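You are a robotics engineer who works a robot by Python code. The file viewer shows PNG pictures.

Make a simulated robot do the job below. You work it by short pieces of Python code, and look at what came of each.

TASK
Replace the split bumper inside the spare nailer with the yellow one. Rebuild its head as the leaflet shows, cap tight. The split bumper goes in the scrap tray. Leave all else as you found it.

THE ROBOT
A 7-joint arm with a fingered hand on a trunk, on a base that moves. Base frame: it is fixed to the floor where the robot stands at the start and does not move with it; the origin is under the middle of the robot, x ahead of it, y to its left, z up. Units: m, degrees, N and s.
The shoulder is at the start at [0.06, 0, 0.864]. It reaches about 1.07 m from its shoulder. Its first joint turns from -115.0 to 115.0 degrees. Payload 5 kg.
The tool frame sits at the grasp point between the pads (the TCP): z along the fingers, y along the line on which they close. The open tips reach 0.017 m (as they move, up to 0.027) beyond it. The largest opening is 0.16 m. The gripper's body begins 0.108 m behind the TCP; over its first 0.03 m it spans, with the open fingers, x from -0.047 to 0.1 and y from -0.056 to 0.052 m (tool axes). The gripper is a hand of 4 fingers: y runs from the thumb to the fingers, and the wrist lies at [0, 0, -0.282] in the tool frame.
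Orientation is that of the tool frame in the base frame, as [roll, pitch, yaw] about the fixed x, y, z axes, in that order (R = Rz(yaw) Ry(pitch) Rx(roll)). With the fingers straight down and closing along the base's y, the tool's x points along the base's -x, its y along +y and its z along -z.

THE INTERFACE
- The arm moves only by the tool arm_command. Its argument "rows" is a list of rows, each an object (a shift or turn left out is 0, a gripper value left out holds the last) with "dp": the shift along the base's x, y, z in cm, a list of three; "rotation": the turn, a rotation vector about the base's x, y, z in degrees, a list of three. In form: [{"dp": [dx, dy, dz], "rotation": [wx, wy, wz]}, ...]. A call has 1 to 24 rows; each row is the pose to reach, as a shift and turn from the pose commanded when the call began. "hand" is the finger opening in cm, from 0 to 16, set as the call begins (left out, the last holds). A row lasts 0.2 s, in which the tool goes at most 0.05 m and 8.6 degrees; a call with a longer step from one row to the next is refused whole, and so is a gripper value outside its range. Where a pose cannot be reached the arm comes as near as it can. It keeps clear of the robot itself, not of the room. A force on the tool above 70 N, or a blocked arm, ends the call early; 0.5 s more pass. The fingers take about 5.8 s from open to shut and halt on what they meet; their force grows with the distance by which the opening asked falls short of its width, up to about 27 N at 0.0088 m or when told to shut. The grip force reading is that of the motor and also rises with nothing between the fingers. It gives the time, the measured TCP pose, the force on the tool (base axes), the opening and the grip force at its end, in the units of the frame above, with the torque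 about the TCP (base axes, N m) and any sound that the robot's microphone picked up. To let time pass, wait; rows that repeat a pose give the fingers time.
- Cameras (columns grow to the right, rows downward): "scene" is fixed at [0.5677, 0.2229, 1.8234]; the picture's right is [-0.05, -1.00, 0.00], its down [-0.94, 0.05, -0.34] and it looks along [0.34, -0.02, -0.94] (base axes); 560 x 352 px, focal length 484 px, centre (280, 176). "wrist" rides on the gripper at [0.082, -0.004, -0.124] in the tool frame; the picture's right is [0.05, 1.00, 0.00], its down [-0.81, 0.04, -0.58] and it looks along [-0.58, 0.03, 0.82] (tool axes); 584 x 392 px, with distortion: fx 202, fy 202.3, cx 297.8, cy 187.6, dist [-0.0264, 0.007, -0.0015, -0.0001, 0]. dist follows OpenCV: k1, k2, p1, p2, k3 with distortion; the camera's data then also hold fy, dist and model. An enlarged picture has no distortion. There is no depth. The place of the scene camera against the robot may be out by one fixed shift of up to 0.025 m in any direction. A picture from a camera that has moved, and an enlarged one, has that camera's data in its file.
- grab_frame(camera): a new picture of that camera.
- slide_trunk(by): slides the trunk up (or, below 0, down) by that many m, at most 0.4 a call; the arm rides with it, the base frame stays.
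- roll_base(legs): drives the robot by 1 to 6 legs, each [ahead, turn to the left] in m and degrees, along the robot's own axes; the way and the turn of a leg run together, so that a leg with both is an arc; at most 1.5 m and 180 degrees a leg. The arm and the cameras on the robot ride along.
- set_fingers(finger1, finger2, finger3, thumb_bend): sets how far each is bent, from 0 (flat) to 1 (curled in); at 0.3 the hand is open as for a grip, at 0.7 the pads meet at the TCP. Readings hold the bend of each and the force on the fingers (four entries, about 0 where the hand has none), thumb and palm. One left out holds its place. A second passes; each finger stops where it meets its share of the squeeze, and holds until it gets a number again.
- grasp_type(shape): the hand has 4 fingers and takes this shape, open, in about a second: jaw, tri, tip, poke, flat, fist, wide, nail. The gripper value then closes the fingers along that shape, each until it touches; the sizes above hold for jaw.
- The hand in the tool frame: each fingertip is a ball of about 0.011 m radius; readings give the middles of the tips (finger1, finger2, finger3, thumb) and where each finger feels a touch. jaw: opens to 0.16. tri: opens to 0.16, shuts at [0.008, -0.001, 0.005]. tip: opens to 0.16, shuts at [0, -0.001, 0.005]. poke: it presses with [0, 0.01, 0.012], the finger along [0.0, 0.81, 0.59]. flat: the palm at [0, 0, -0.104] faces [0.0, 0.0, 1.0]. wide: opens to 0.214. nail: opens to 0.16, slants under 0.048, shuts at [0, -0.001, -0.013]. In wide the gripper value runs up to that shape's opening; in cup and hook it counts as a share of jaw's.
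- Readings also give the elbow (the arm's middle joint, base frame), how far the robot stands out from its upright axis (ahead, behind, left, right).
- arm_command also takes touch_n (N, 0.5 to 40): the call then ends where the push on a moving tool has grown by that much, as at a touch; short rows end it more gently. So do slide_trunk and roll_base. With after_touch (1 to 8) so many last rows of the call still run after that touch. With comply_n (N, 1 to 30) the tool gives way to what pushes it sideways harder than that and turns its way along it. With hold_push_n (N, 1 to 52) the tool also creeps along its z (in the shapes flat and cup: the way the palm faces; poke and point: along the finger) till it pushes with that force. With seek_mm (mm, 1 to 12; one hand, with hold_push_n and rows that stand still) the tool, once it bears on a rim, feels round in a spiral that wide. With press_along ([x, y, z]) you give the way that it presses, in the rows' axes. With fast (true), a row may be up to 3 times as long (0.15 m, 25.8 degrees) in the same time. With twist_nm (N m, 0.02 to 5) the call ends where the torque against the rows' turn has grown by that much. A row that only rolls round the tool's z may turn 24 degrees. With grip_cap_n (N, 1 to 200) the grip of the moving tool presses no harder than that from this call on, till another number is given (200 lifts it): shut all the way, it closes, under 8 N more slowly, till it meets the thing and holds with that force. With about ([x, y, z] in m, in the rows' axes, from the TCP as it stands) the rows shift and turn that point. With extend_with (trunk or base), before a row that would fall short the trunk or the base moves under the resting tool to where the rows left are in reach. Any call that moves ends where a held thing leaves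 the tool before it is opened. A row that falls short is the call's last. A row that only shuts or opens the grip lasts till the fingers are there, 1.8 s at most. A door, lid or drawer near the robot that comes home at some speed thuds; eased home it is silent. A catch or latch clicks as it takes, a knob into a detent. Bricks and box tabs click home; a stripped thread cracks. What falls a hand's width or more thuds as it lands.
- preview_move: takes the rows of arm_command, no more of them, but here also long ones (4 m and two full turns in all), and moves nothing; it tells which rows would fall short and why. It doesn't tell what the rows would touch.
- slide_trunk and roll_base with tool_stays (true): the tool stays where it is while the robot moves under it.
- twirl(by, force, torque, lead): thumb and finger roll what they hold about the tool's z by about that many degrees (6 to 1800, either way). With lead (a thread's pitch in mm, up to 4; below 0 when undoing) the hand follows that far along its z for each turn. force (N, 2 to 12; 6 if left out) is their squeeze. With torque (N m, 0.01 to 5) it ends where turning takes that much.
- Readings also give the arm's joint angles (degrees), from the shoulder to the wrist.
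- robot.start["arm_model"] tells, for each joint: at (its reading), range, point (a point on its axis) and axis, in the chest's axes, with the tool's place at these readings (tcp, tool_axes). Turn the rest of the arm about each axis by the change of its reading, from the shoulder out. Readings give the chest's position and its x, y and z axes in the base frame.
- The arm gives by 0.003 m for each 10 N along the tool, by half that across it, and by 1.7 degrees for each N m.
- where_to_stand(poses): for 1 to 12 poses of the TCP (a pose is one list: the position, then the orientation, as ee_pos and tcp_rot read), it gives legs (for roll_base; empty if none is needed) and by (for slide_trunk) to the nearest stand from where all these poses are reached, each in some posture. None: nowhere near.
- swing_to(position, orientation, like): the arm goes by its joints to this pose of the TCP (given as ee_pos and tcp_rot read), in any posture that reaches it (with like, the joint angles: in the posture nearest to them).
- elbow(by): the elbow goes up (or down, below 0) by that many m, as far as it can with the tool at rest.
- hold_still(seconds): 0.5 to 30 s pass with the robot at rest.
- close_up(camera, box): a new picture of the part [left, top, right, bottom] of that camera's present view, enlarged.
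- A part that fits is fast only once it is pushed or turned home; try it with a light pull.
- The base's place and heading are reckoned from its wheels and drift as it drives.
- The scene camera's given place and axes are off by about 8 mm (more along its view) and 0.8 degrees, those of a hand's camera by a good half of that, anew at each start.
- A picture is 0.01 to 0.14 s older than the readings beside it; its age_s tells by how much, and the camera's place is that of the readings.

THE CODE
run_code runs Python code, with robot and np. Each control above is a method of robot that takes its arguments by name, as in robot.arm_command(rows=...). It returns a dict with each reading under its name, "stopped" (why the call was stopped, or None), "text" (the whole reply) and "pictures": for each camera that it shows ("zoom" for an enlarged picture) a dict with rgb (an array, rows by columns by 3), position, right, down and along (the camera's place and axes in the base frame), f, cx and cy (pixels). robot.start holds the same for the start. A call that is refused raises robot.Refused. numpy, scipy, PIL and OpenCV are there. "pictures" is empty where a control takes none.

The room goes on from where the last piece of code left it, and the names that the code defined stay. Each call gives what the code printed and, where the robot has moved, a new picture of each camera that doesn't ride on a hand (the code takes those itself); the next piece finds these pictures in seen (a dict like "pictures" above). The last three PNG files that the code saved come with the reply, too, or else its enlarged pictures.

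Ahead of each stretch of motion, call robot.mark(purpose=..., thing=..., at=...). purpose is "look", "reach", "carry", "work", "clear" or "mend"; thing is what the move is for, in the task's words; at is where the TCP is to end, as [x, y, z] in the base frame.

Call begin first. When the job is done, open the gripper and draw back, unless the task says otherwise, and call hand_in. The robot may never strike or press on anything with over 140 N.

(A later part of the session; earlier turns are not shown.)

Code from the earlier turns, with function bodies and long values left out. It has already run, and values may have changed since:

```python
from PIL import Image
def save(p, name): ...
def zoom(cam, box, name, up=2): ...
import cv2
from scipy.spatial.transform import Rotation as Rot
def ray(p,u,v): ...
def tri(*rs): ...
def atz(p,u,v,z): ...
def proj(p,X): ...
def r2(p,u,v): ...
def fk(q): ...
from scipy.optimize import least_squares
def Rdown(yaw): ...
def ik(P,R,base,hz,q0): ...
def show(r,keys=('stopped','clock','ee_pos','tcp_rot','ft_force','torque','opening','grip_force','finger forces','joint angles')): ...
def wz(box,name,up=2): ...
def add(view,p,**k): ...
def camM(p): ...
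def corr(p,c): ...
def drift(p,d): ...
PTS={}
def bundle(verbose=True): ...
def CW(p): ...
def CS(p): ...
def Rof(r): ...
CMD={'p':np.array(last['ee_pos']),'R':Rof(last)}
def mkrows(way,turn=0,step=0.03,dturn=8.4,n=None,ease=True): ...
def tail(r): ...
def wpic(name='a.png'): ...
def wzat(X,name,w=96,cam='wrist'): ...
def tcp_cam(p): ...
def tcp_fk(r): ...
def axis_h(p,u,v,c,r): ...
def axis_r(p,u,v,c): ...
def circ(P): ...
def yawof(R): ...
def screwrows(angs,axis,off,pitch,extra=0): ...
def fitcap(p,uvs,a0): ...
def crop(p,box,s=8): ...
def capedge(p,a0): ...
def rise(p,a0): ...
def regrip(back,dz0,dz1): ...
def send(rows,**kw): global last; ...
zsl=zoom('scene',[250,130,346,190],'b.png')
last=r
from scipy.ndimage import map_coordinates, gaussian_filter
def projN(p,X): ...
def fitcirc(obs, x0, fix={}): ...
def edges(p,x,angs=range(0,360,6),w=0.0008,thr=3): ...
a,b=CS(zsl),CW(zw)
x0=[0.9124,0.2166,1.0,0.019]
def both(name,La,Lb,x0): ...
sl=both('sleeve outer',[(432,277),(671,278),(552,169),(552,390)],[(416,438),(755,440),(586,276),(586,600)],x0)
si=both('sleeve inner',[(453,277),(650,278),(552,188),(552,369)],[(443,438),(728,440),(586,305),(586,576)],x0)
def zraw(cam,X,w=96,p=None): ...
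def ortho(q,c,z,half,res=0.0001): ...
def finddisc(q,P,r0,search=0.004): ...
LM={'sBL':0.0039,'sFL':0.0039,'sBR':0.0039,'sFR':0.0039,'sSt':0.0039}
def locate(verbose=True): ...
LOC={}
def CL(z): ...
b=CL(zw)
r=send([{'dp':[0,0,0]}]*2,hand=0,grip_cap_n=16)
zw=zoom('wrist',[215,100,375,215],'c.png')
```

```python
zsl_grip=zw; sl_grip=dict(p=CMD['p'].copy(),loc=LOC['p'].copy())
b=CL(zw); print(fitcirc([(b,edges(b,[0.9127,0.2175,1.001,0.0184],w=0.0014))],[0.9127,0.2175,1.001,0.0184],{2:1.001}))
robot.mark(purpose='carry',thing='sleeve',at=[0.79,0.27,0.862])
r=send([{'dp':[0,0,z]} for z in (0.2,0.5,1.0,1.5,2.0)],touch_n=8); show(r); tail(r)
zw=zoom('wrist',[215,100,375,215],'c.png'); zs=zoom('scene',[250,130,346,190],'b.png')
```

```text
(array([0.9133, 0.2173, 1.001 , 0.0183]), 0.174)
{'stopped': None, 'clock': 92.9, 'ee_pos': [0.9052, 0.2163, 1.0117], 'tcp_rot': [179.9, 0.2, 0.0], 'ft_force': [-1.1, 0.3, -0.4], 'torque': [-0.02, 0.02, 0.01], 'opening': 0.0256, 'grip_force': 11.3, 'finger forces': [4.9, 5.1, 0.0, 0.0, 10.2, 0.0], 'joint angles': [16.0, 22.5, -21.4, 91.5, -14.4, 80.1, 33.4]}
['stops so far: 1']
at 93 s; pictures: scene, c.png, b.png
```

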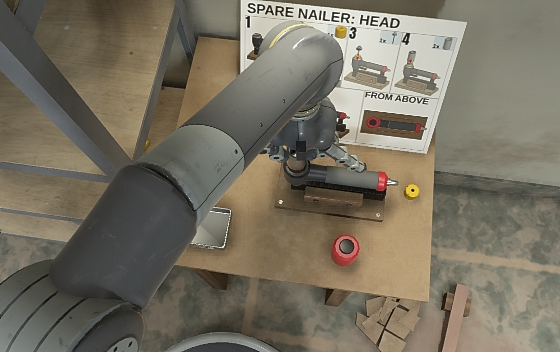

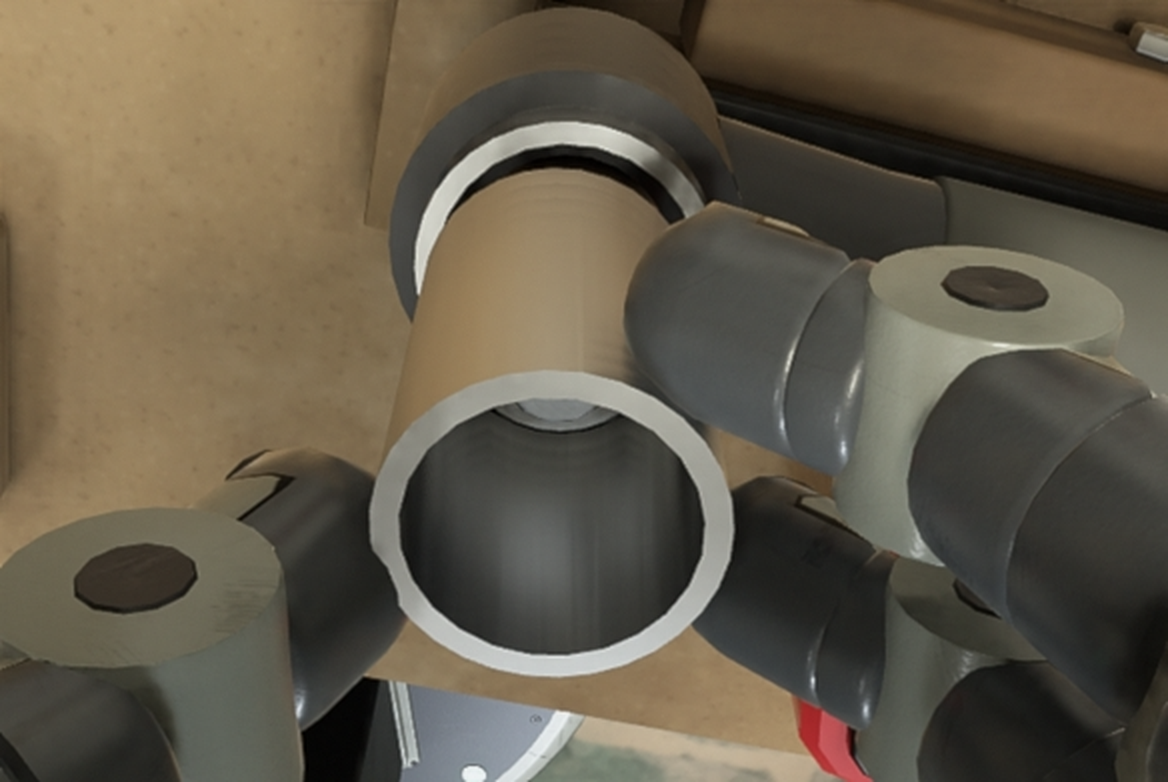

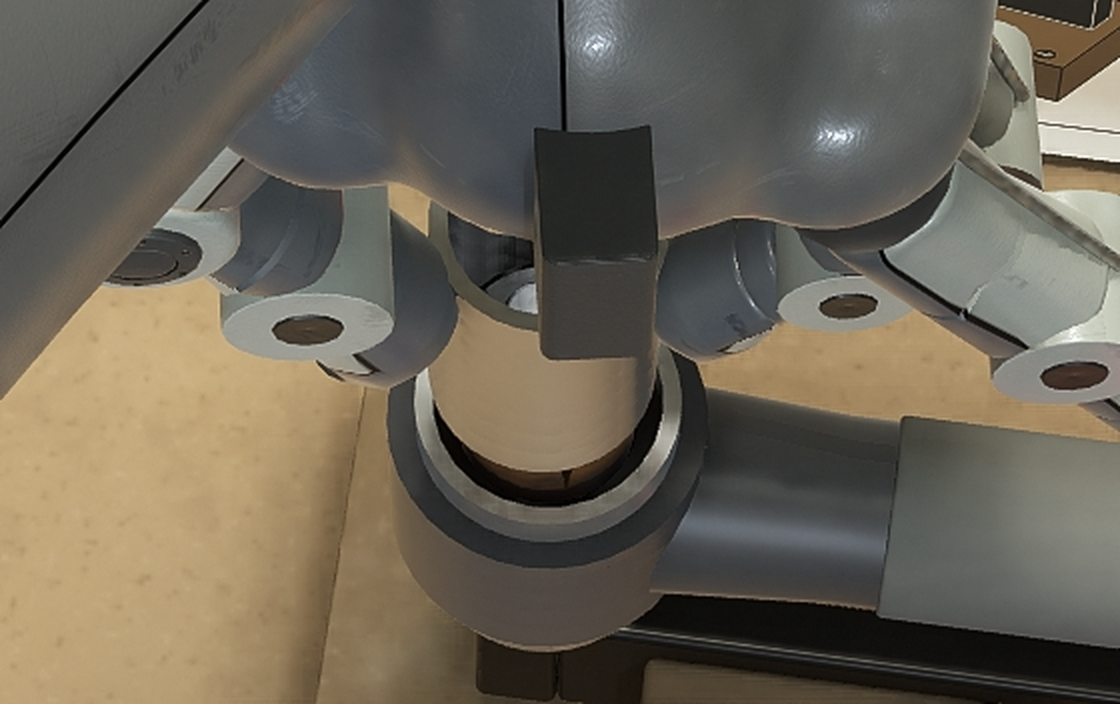

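```python
a=CS(zs); print(fitcirc([(a,[(548,472),(470,443),(620,447),(445,415),(590,464)])],[0.9135,0.2175,0.96,0.0184],{0:0.9135,3:0.0184}))
def path(segs,step=0.03):
    # segs: list of (waypoints, turn, step); joined into one list of rows
    p0=CMD['p'].copy(); rows=[]; acc=0; cur=p0.copy()
    for j,(way,turn,st) in enumerate(segs):
        pts=np.array([cur]+[np.array(w,float) for w in way]); s=np.r_[0,np.cumsum(np.linalg.norm(np.diff(pts,axis=0),axis=1))]
        n=max(int(np.ceil(s[-1]/st)),int(np.ceil(abs(turn)/8.4)),1); w=[1.]*n
        if j==0: w=[.5]+w
        if j==len(segs)-1: w=w+[.5]
        for t in np.cumsum(w)/np.sum(w):
            P=np.array([np.interp(t*s[-1],s,pts[:,i]) for i in range(3)])
            rows.append({'dp':[float(x) for x in (P-p0)*100],'rotation':[0,0,float(acc+turn*t)]})
        acc+=turn; cur=pts[-1]
    return rows
robot.mark(purpose='carry',thing='sleeve',at=[0.792,0.28,0.858])
rows=path([([[0.904,0.2156,1.05]],0,0.014),([[0.87,0.236,1.058],[0.82,0.265,1.02],[0.797,0.278,0.96],[0.792,0.28,0.90]],-70,0.032),([[0.792,0.28,0.866]],0,0.02)])
print(len(rows),robot.preview_move(rows=rows)['text'])
r=send(rows); show(r); tail(r)
if not r['stopped']:
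    r=send([{'dp':[0,0,-0.2*k]} for k in range(1,10)],touch_n=2.5); show(r); tail(r)
W=wpic('a.png'); zw=zoom('wrist',[215,100,375,215],'c.png'); zs=zoom('scene',[250,130,346,190],'b.png'); print(CMD['p'])
```

```text
(array([0.9135, 0.2171, 0.9638, 0.0184]), 0.08)
16 every row is in reach
fingertips at the last pose, as now bent (base frame): [[0.788, 0.247, 0.86], [0.771, 0.273, 0.86], [0.683, 0.273, 0.866], [0.819, 0.29, 0.862]]
{'stopped': None, 'clock': 96.5, 'ee_pos': [0.7923, 0.2801, 0.8645], 'tcp_rot': [-179.9, 0.3, -70.1], 'ft_force': [0.5, 0.2, -0.4], 'torque': [0.03, -0.01, 0.01], 'opening': 0.0257, 'grip_force': 11.3, 'finger forces': [5.7, 5.2, 0.0, 0.0, 10.8, 0.0], 'joint angles': [6.7, 17.9, -28.2, 124.5, 1.0, 47.2, 109.2]}
['stops so far: 1']
{'stopped': "stopped in row 7: the force on the tool changed by as much as was asked; the commanded pose now lies on the row's line, as far along as the tool got", 'clock': 98.4, 'ee_pos': [0.7951, 0.2807, 0.8542], 'tcp_rot': [-179.8, 0.2, -70.1], 'ft_force': [-0.9, 0.4, -0.1], 'torque': [-0.02, 0.03, -0.05], 'opening': 0.0265, 'grip_force': 12.9, 'finger forces': [6.5, 6.2, 0.1, 0.0, 12.6, 0.0], 'joint angles': [7.1, 19.1, -27.7, 124.7, 2.5, 45.5, 108.8]}
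['stops so far: 1', "stopped in row 7: the force on the tool changed by as much as was asked; the commanded pose now lies on the row's line, as far along as the tool got"]
[0.792  0.28   0.8547]
at 98 s; pictures: scene, a.png, c.png, b.png
```

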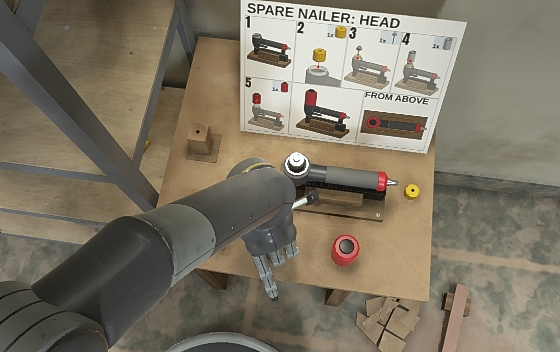

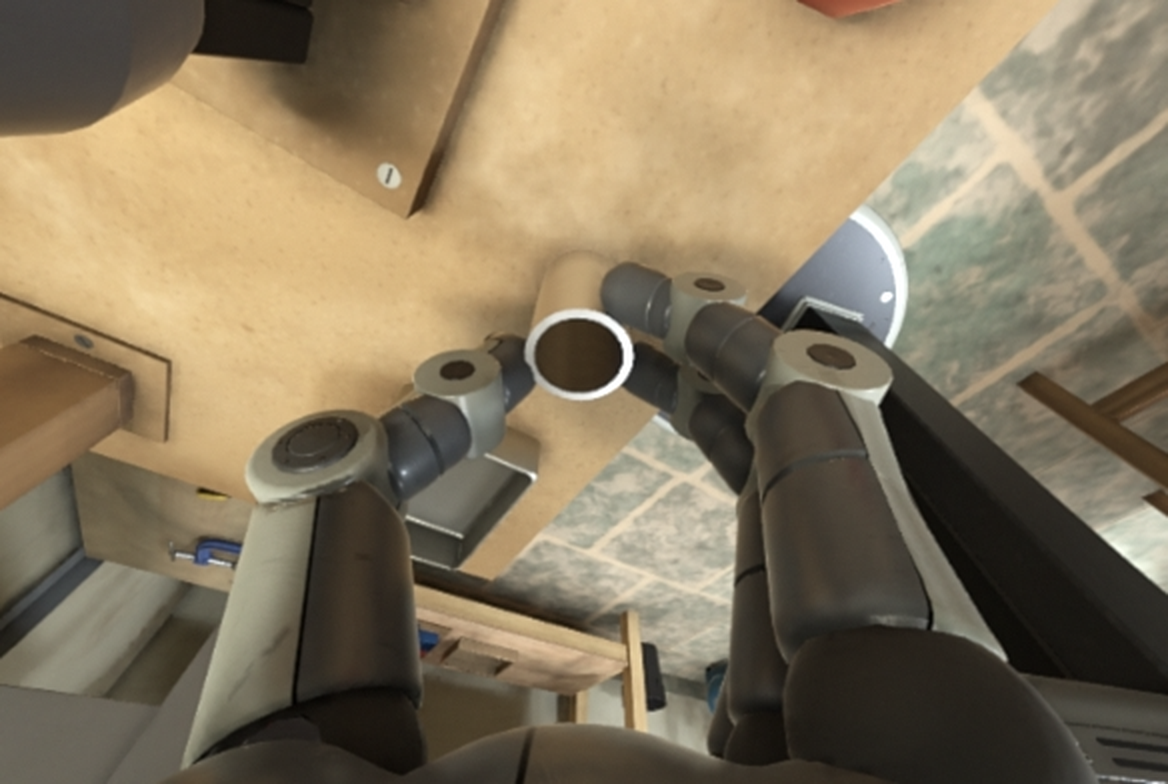

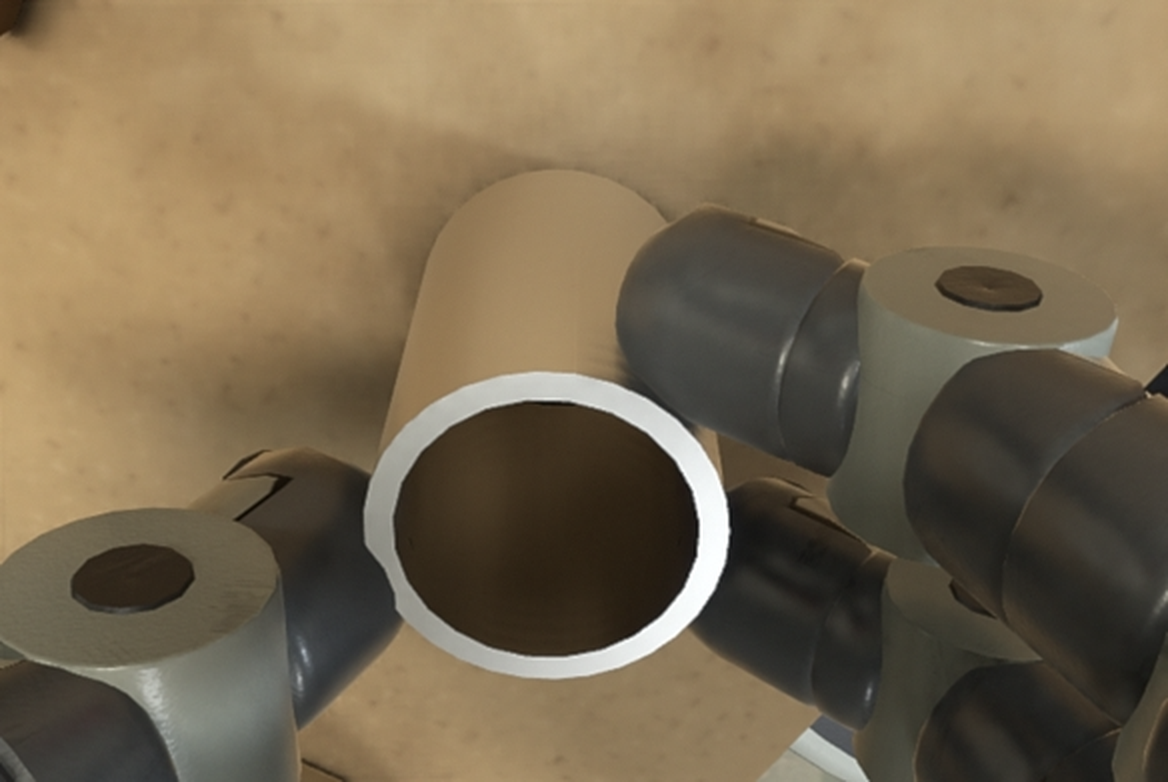

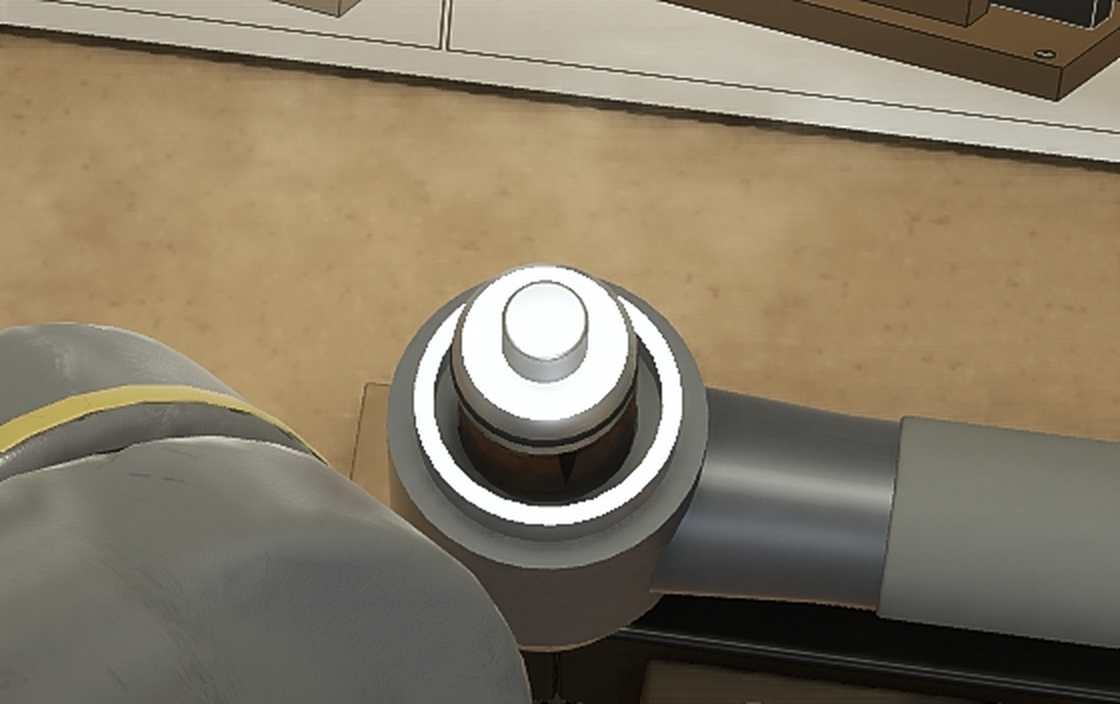

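```python
zp_s=zs; sl_down=dict(p=CMD['p'].copy(),yaw=yawof(CMD['R']))
robot.mark(purpose='clear',thing='sleeve',at=[0.792,0.28,0.92])
r=send([{'dp':[0,0,0]}]*4,hand=5.2); show(r); print(r['fingertips'])
robot.mark(purpose='reach',thing='piston',at=[0.9025,0.216,0.974])
rows=path([([[0.792,0.28,0.90]],0,0.025),([[0.797,0.278,0.97],[0.82,0.265,1.02],[0.865,0.238,1.035],[0.9025,0.216,1.02]],70,0.032)])
r=send(rows); show(r); tail(r); print(r['fingertips'])
locate()
W=wpic('a.png'); zw=zoom('wrist',[225,100,385,215],'c.png'); zw2=wzat([0.9127,0.2166,0.965],'b.png')
```

```text
{'stopped': None, 'clock': 100.2, 'ee_pos': [0.7952, 0.2807, 0.8541], 'tcp_rot': [-179.8, 0.2, -70.1], 'ft_force': [-0.2, 0.0, 0.3], 'torque': [-0.02, 0.02, -0.01], 'opening': 0.0523, 'grip_force': 0.0, 'finger forces': [0.0, 0.1, 0.0, 0.1, 0.0, 0.1], 'joint angles': [7.2, 19.1, -27.7, 124.7, 2.6, 45.5, 108.8]}
[[0.0305, 0.0359, 0.0058], [-0.0005, 0.037, 0.0057], [-0.0298, 0.1238, -0.0139], [0.0005, -0.0392, 0.0043]]
{'stopped': None, 'clock': 103.3, 'ee_pos': [0.9033, 0.217, 1.0201], 'tcp_rot': [179.9, 0.3, 0.1], 'ft_force': [0.3, 0.6, 0.2], 'torque': [-0.01, -0.02, 0.02], 'opening': 0.0523, 'grip_force': 0.1, 'finger forces': [0.0, 0.1, 0.0, 0.0, 0.1, 0.1], 'joint angles': [15.3, 22.1, -22.4, 91.1, -14.7, 81.5, 32.7]}
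['stops so far: 1']
[[0.0305, 0.0359, 0.0058], [-0.0005, 0.037, 0.0057], [-0.0295, 0.1251, -0.0155], [0.0005, -0.0392, 0.0043]]
  sBL [-0.1 -0.2] 0.55;  sFL [2.2 0.9] 0.24;  sBR [-0.3  0.3] 0.51;  sFR [ 3.5 -2.2] 0.14;  sSt [-0.3 -0.4] 0.35;
  TCP by landmarks [0.9021 0.2176 1.0208] [179.84   0.14   0.09] n 2 res [-0.3  0.3  0.3 -0.3] cmd [0.9025 0.216  1.02  ] fk [0.9034 0.2167 1.0195]
at 103 s; pictures: scene, a.png, c.png, b.png
```

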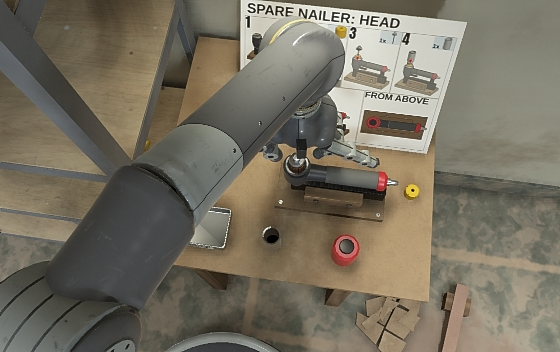

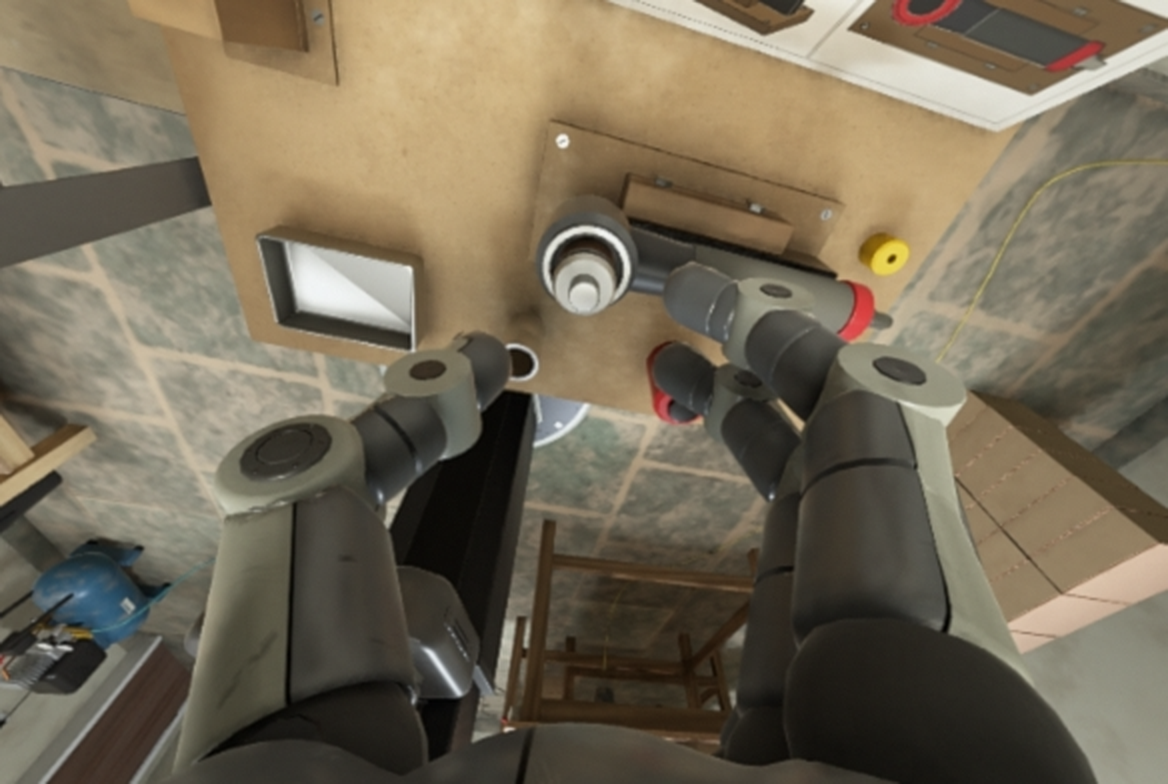

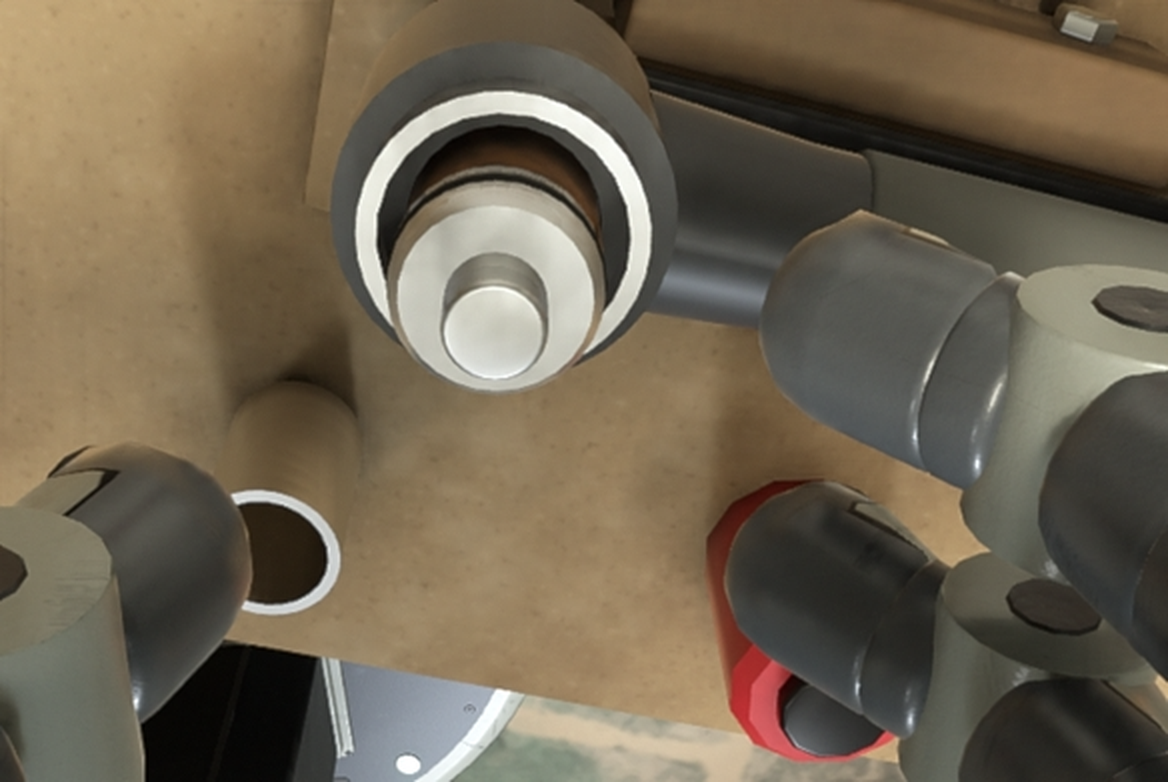

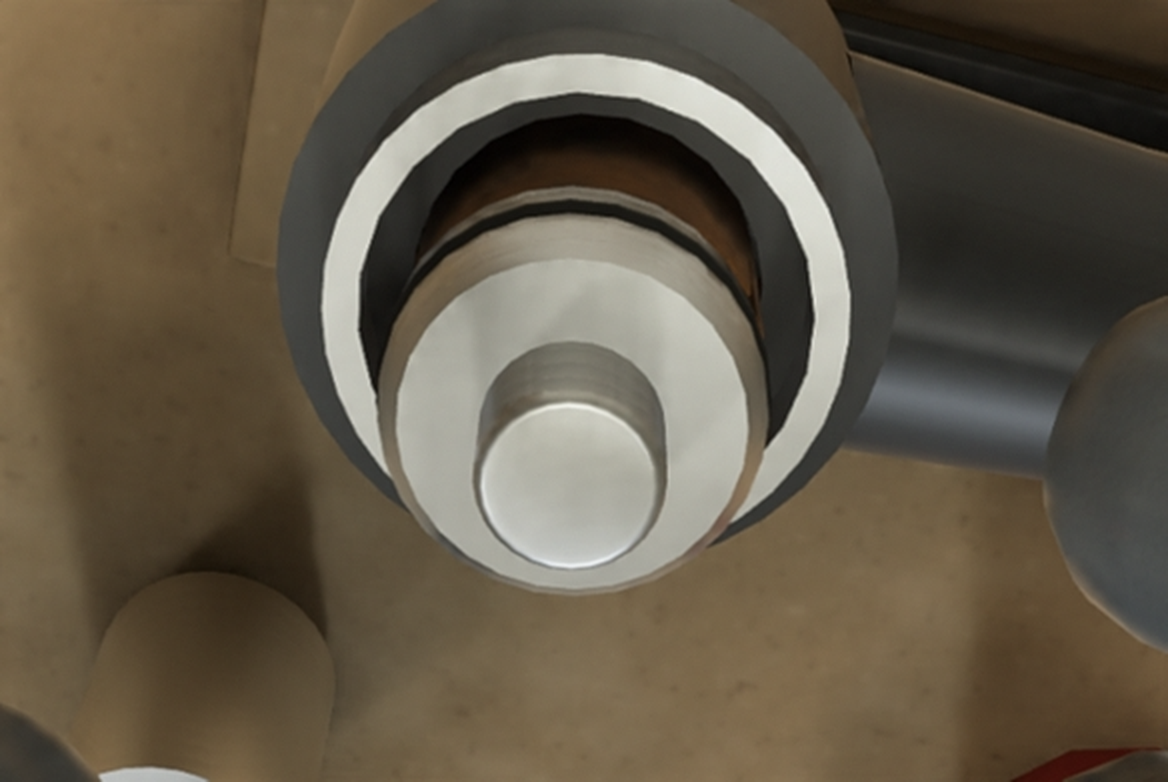

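```python
from PIL import ImageDraw
a,b=CS(zp_s),CL(zw2)
kn=both('knob',[(502,321),(588,321),(545,281),(545,361)],[(478,485),(662,485),(571,570)],[0.9124,0.2166,0.98,0.007])
pt=both('piston top',[(462,343),(628,343),(545,420),(545,266)],[(397,425),(748,425),(575,260),(572,590)],[0.9124,0.2166,0.97,0.014])
ni=both('neck inner',[(434,398),(663,398),(548,506)],[(360,310),(815,310),(586,93)],[0.9124,0.2166,0.95,0.019])
print('head r',axis_r(b,380,400,pt),axis_r(b,768,400,pt),axis_r(a,451,360,pt),axis_r(a,638,360,pt))
for v in (214,199,186): print(v,axis_h(b,577,v,pt,0.0148))
for v in (437,446,454): print(v,axis_h(a,545,v,pt,0.0148))
print('pocket',fitcirc([(b,[(586,114),(480,155),(430,225),(700,165),(750,240)]),(a,[(470,455),(630,450),(548,501)])],[0.9124,0.2166,0.94,0.015]))
def t2b(v): return LOC['p']+LOC['R']@np.array(v)
def b2t(P): return LOC['R'].T@(np.array(P)-LOC['p'])
def overlay(q,balls=(),circles=(),name='a.png'):
    im=Image.fromarray(q['rgb']); im=im.resize((im.width*2,im.height*2),Image.LANCZOS); d=ImageDraw.Draw(im); t=np.linspace(0,2*np.pi,73)
    for P,R in balls:
        n=P-q['position']; n/=np.linalg.norm(n); e1=np.cross(n,[0,1,0]); e1/=np.linalg.norm(e1); e2=np.cross(n,e1)
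        d.line([tuple(x) for x in projN(q,P+R*(np.outer(np.cos(t),e1)+np.outer(np.sin(t),e2)))*2],fill=(0,255,0))
    for x in circles:
        d.line([tuple(x) for x in projN(q,np.c_[x[0]+x[3]*np.cos(t),x[1]+x[3]*np.sin(t),np.full(73,x[2])])*2],fill=(0,255,255))
    im.save(name)
overlay(CL(zw),[(t2b(f),0.011) for f in last['fingertips']],[pt,ni])
zs=zoom('scene',[250,120,346,180],'b.png'); overlay(CS(zs),[(t2b(f),0.011) for f in last['fingertips']],[pt,ni],'b.png')
```

```text
knob [0.9131 0.2177 0.9832 0.0067] 0.123
piston top [0.9132 0.2177 0.9741 0.0132] 0.123
neck inner [0.9128 0.2168 0.9511 0.0187] 0.074
head r -0.0145 0.0146 0.0149 -0.0151
214 [0.9692, 0.8804]
199 [0.9658, 0.8754]
186 [0.9628, 0.8709]
437 [0.9706, 0.8963]
446 [0.9667, 0.892]
454 [0.9632, 0.8882]
pocket (array([0.9127, 0.2169, 0.9421, 0.0143]), 0.206)
at 103 s; pictures: a.png, b.png
```

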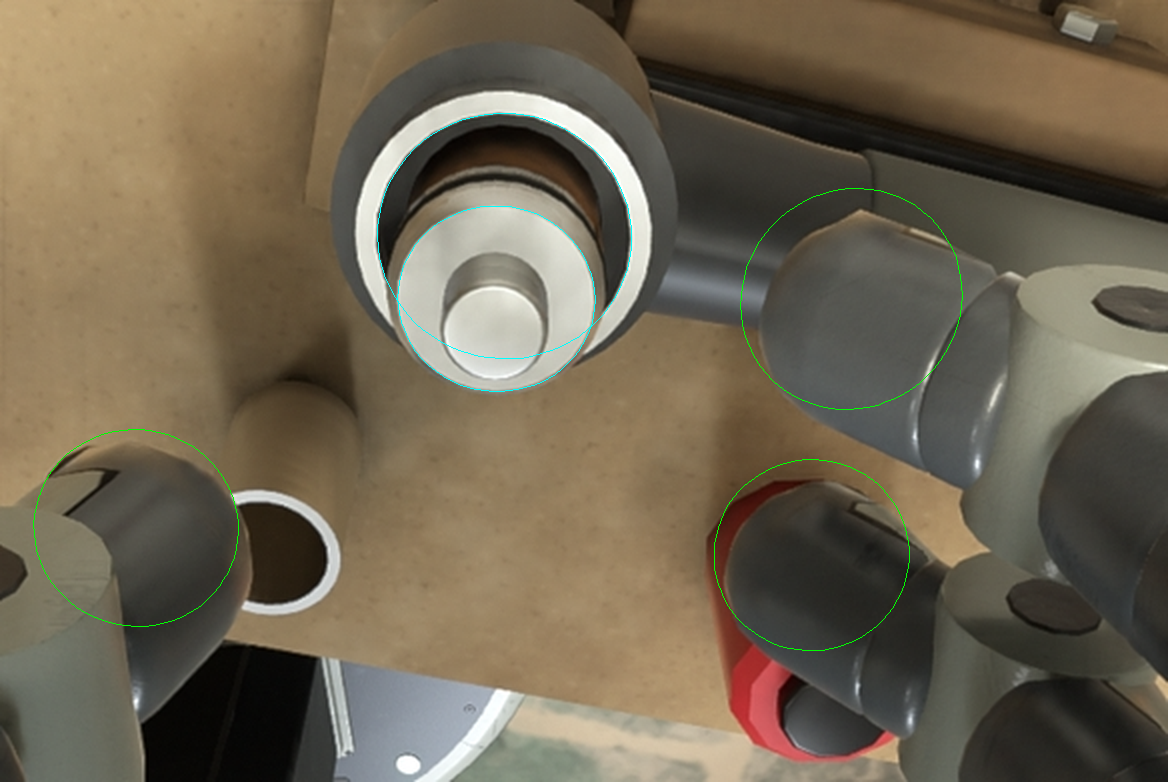

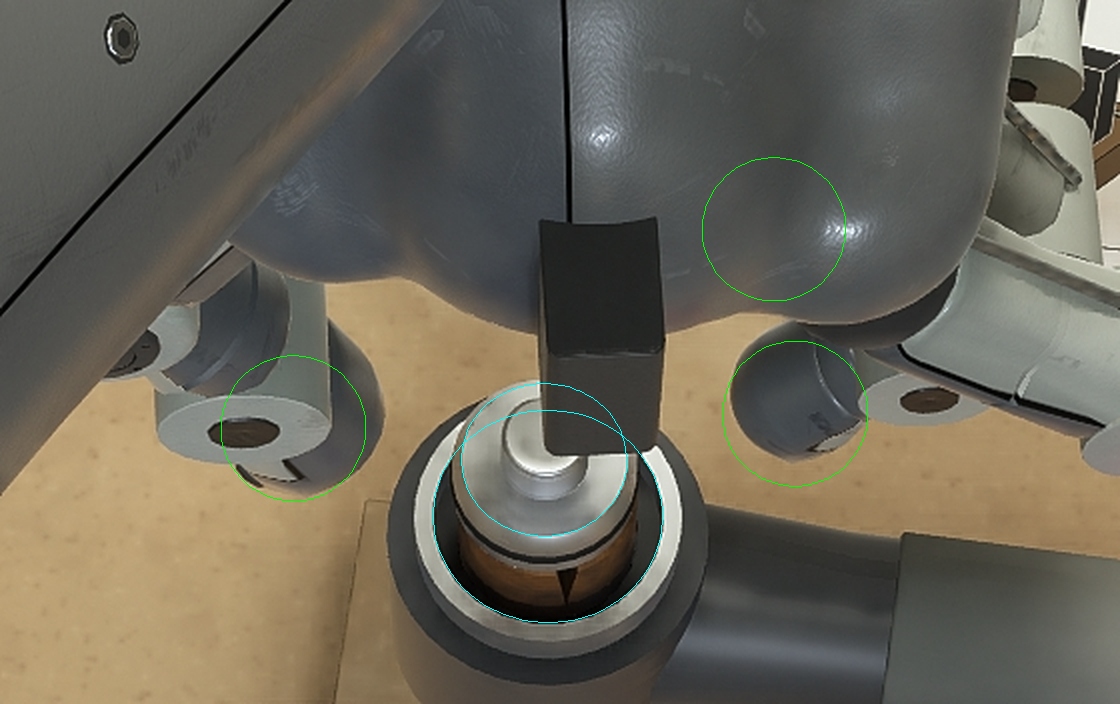

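```python
robot.mark(purpose='reach',thing='piston',at=[0.902,0.2158,0.9725])
r=send(mkrows([[0.902,0.2158,0.9725]],step=0.015),hand=4.2); show(r); print(r['fingertips'])
r=send([{'dp':[0,0,0]}]*2,hand=0,grip_cap_n=10); show(r); print(r['fingertips'],r.get('touch'),r.get('mean force'))
locate()
W=wpic('a.png'); zw=zoom('wrist',[225,110,365,210],'c.png'); zs=zoom('scene',[250,130,346,190],'b.png')
```

```text
{'stopped': None, 'clock': 104.7, 'ee_pos': [0.9023, 0.2171, 0.9723], 'tcp_rot': [179.8, 0.2, -0.1], 'ft_force': [-0.3, -0.3, 0.4], 'torque': [0.03, 0.0, 0.02], 'opening': 0.043, 'grip_force': 0.0, 'finger forces': [0.0, 0.0, 0.0, 0.1, 0.0, 0.0], 'joint angles': [15.5, 24.3, -22.0, 95.2, -10.8, 73.6, 34.7]}
[[0.0298, 0.0309, 0.0068], [0.0002, 0.0319, 0.0062], [-0.0302, 0.1205, -0.0104], [-0.0003, -0.0333, 0.0035]]
{'stopped': None, 'clock': 107.0, 'ee_pos': [0.9026, 0.2172, 0.9747], 'tcp_rot': [179.8, 0.1, -0.1], 'ft_force': [-0.2, -0.3, -0.1], 'torque': [0.04, 0.0, -0.03], 'opening': 0.0167, 'grip_force': 7.0, 'finger forces': [2.6, 2.7, 0.1, 0.0, 4.4, 0.0], 'joint angles': [15.5, 24.2, -22.0, 95.1, -10.8, 73.7, 34.6]}
[[0.0297, 0.0116, 0.0068], [-0.0003, 0.019, 0.0066], [-0.0299, 0.1111, -0.004], [0.0002, -0.0219, 0.0036]] [[0.0238, 0.0072, 0.0092], [0.0042, 0.0116, 0.009], None, [0.0047, -0.0149, 0.009]] [0.0, -0.07, 0.39]
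  sBL [-1.8 -1.5] 0.55;  sFL [-1.2  0.1] 0.22;  sBR [-1.7 -1.7] 0.48;  sFR [-2.5 -4.1] 0.19;
  TCP by landmarks [0.9019 0.2171 0.9741] [179.76   0.1    0.  ] n 2 res [-0.1 -0.3 -0.1  0.1] cmd [0.902  0.2158 0.9725] fk [0.9037 0.2167 0.9738]
at 107 s; pictures: scene, a.png, c.png, b.png
```

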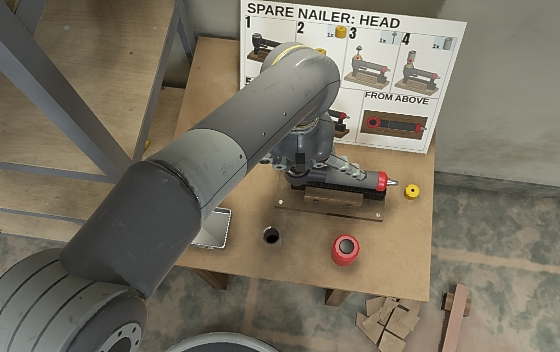

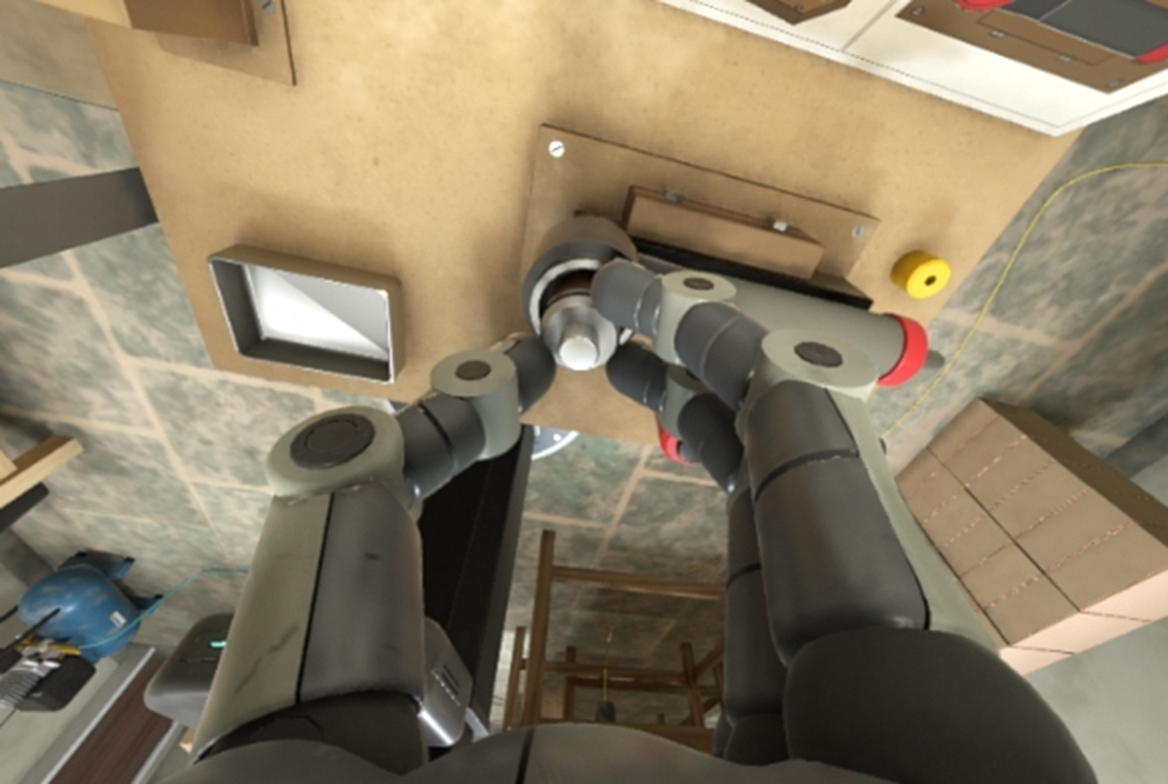

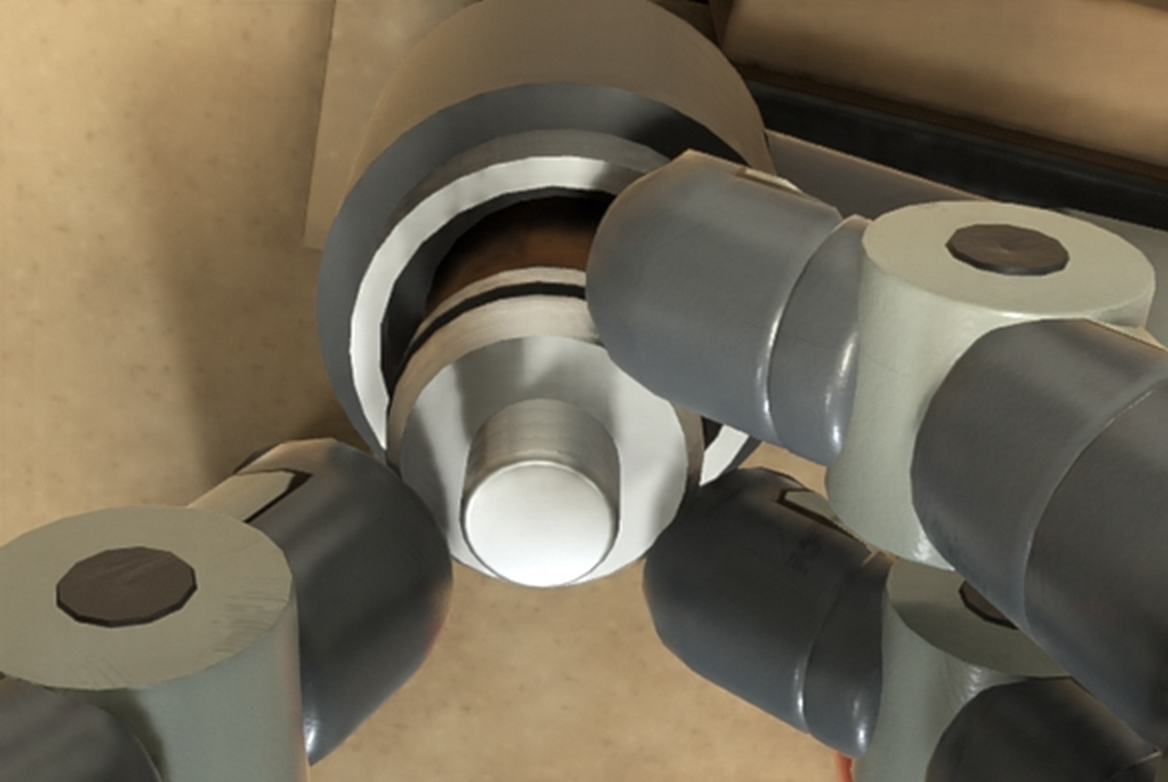

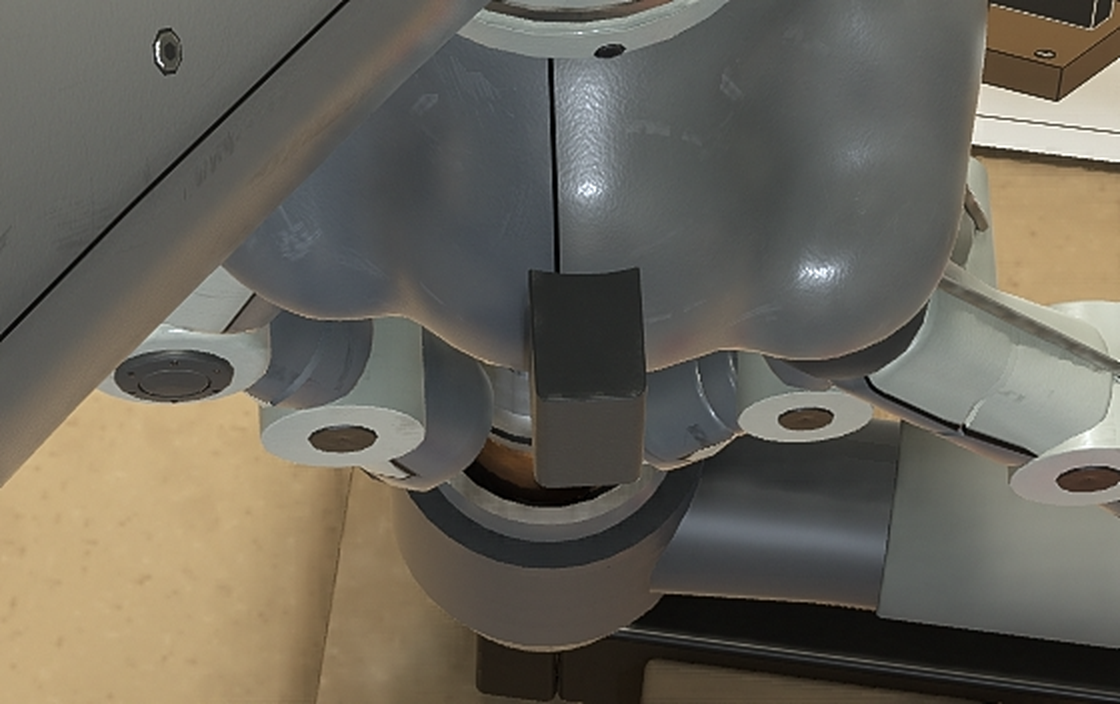

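```python
tail(last)
b=CL(zw); print(fitcirc([(b,edges(b,pt,angs=list(range(0,100,6))+list(range(255,290,6))+list(range(150,160,5))))],pt,{3:0.0132}))
CMD['p'][2]=0.9745
robot.mark(purpose='reach',thing='piston',at=[0.902,0.2158,0.9685])
r=send([{'dp':[0,0,0]},{'dp':[0,0,0]},{'dp':[0,0,0]},{'dp':[0,0,-0.2]},{'dp':[0,0,-0.6]}],hand=3.8); show(r); print(r['fingertips'])
r=send([{'dp':[0,0,0]}]*2,hand=0,grip_cap_n=10); show(r); tail(r); print(r['fingertips'],r.get('touch'),r.get('mean force'))
locate()
W=wpic('a.png'); zw=zoom('wrist',[225,110,365,210],'c.png'); zs=zoom('scene',[250,130,346,190],'b.png')
```

```text
['stops so far: 1']
(array([0.9133, 0.218 , 0.9735, 0.0132]), 0.227)
{'stopped': None, 'clock': 109.1, 'ee_pos': [0.9035, 0.2172, 0.9663], 'tcp_rot': [179.9, 0.2, -0.1], 'ft_force': [0.2, 0.4, -0.6], 'torque': [-0.01, 0.01, 0.03], 'opening': 0.0388, 'grip_force': 0.1, 'finger forces': [0.1, 0.1, 0.0, 0.0, 0.0, 0.1], 'joint angles': [15.6, 24.7, -21.9, 95.5, -10.3, 72.8, 34.8]}
[[0.0303, 0.0294, 0.006], [0.0009, 0.028, 0.0058], [-0.0299, 0.1231, -0.0126], [0.0005, -0.0312, 0.0046]]
{'stopped': None, 'clock': 111.4, 'ee_pos': [0.9032, 0.2169, 0.9665], 'tcp_rot': [179.8, 0.2, -0.1], 'ft_force': [0.5, 0.2, -0.2], 'torque': [-0.01, 0.01, -0.03], 'opening': 0.0198, 'grip_force': 6.5, 'finger forces': [2.0, 2.9, 0.0, 0.2, 4.5, 0.0], 'joint angles': [15.6, 24.6, -21.9, 95.5, -10.4, 72.8, 34.8]}
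['stops so far: 1']
[[0.0303, 0.0121, 0.0057], [-0.0004, 0.0203, 0.0058], [-0.0298, 0.1089, -0.0022], [0.0003, -0.0249, 0.0028]] [[0.0247, 0.0054, 0.0058], [0.0027, 0.0111, 0.0057], None, [0.0057, -0.0154, 0.0024]] [-0.19, -0.2, 0.21]
  sBL [-0.1 -0.6] 0.55;  sFL [ 4.3 -2.6] 0.24;  sBR [-0.1 -0.8] 0.49;  sFR [-4.4 -0. ] 0.21;
  TCP by landmarks [0.902  0.217  0.9678] [179.67   0.16  -0.  ] n 2 res [-0.  -0.1 -0.1  0. ] cmd [0.902  0.2158 0.9685] fk [0.9035 0.2161 0.9675]
at 111 s; pictures: scene, a.png, c.png, b.png
```

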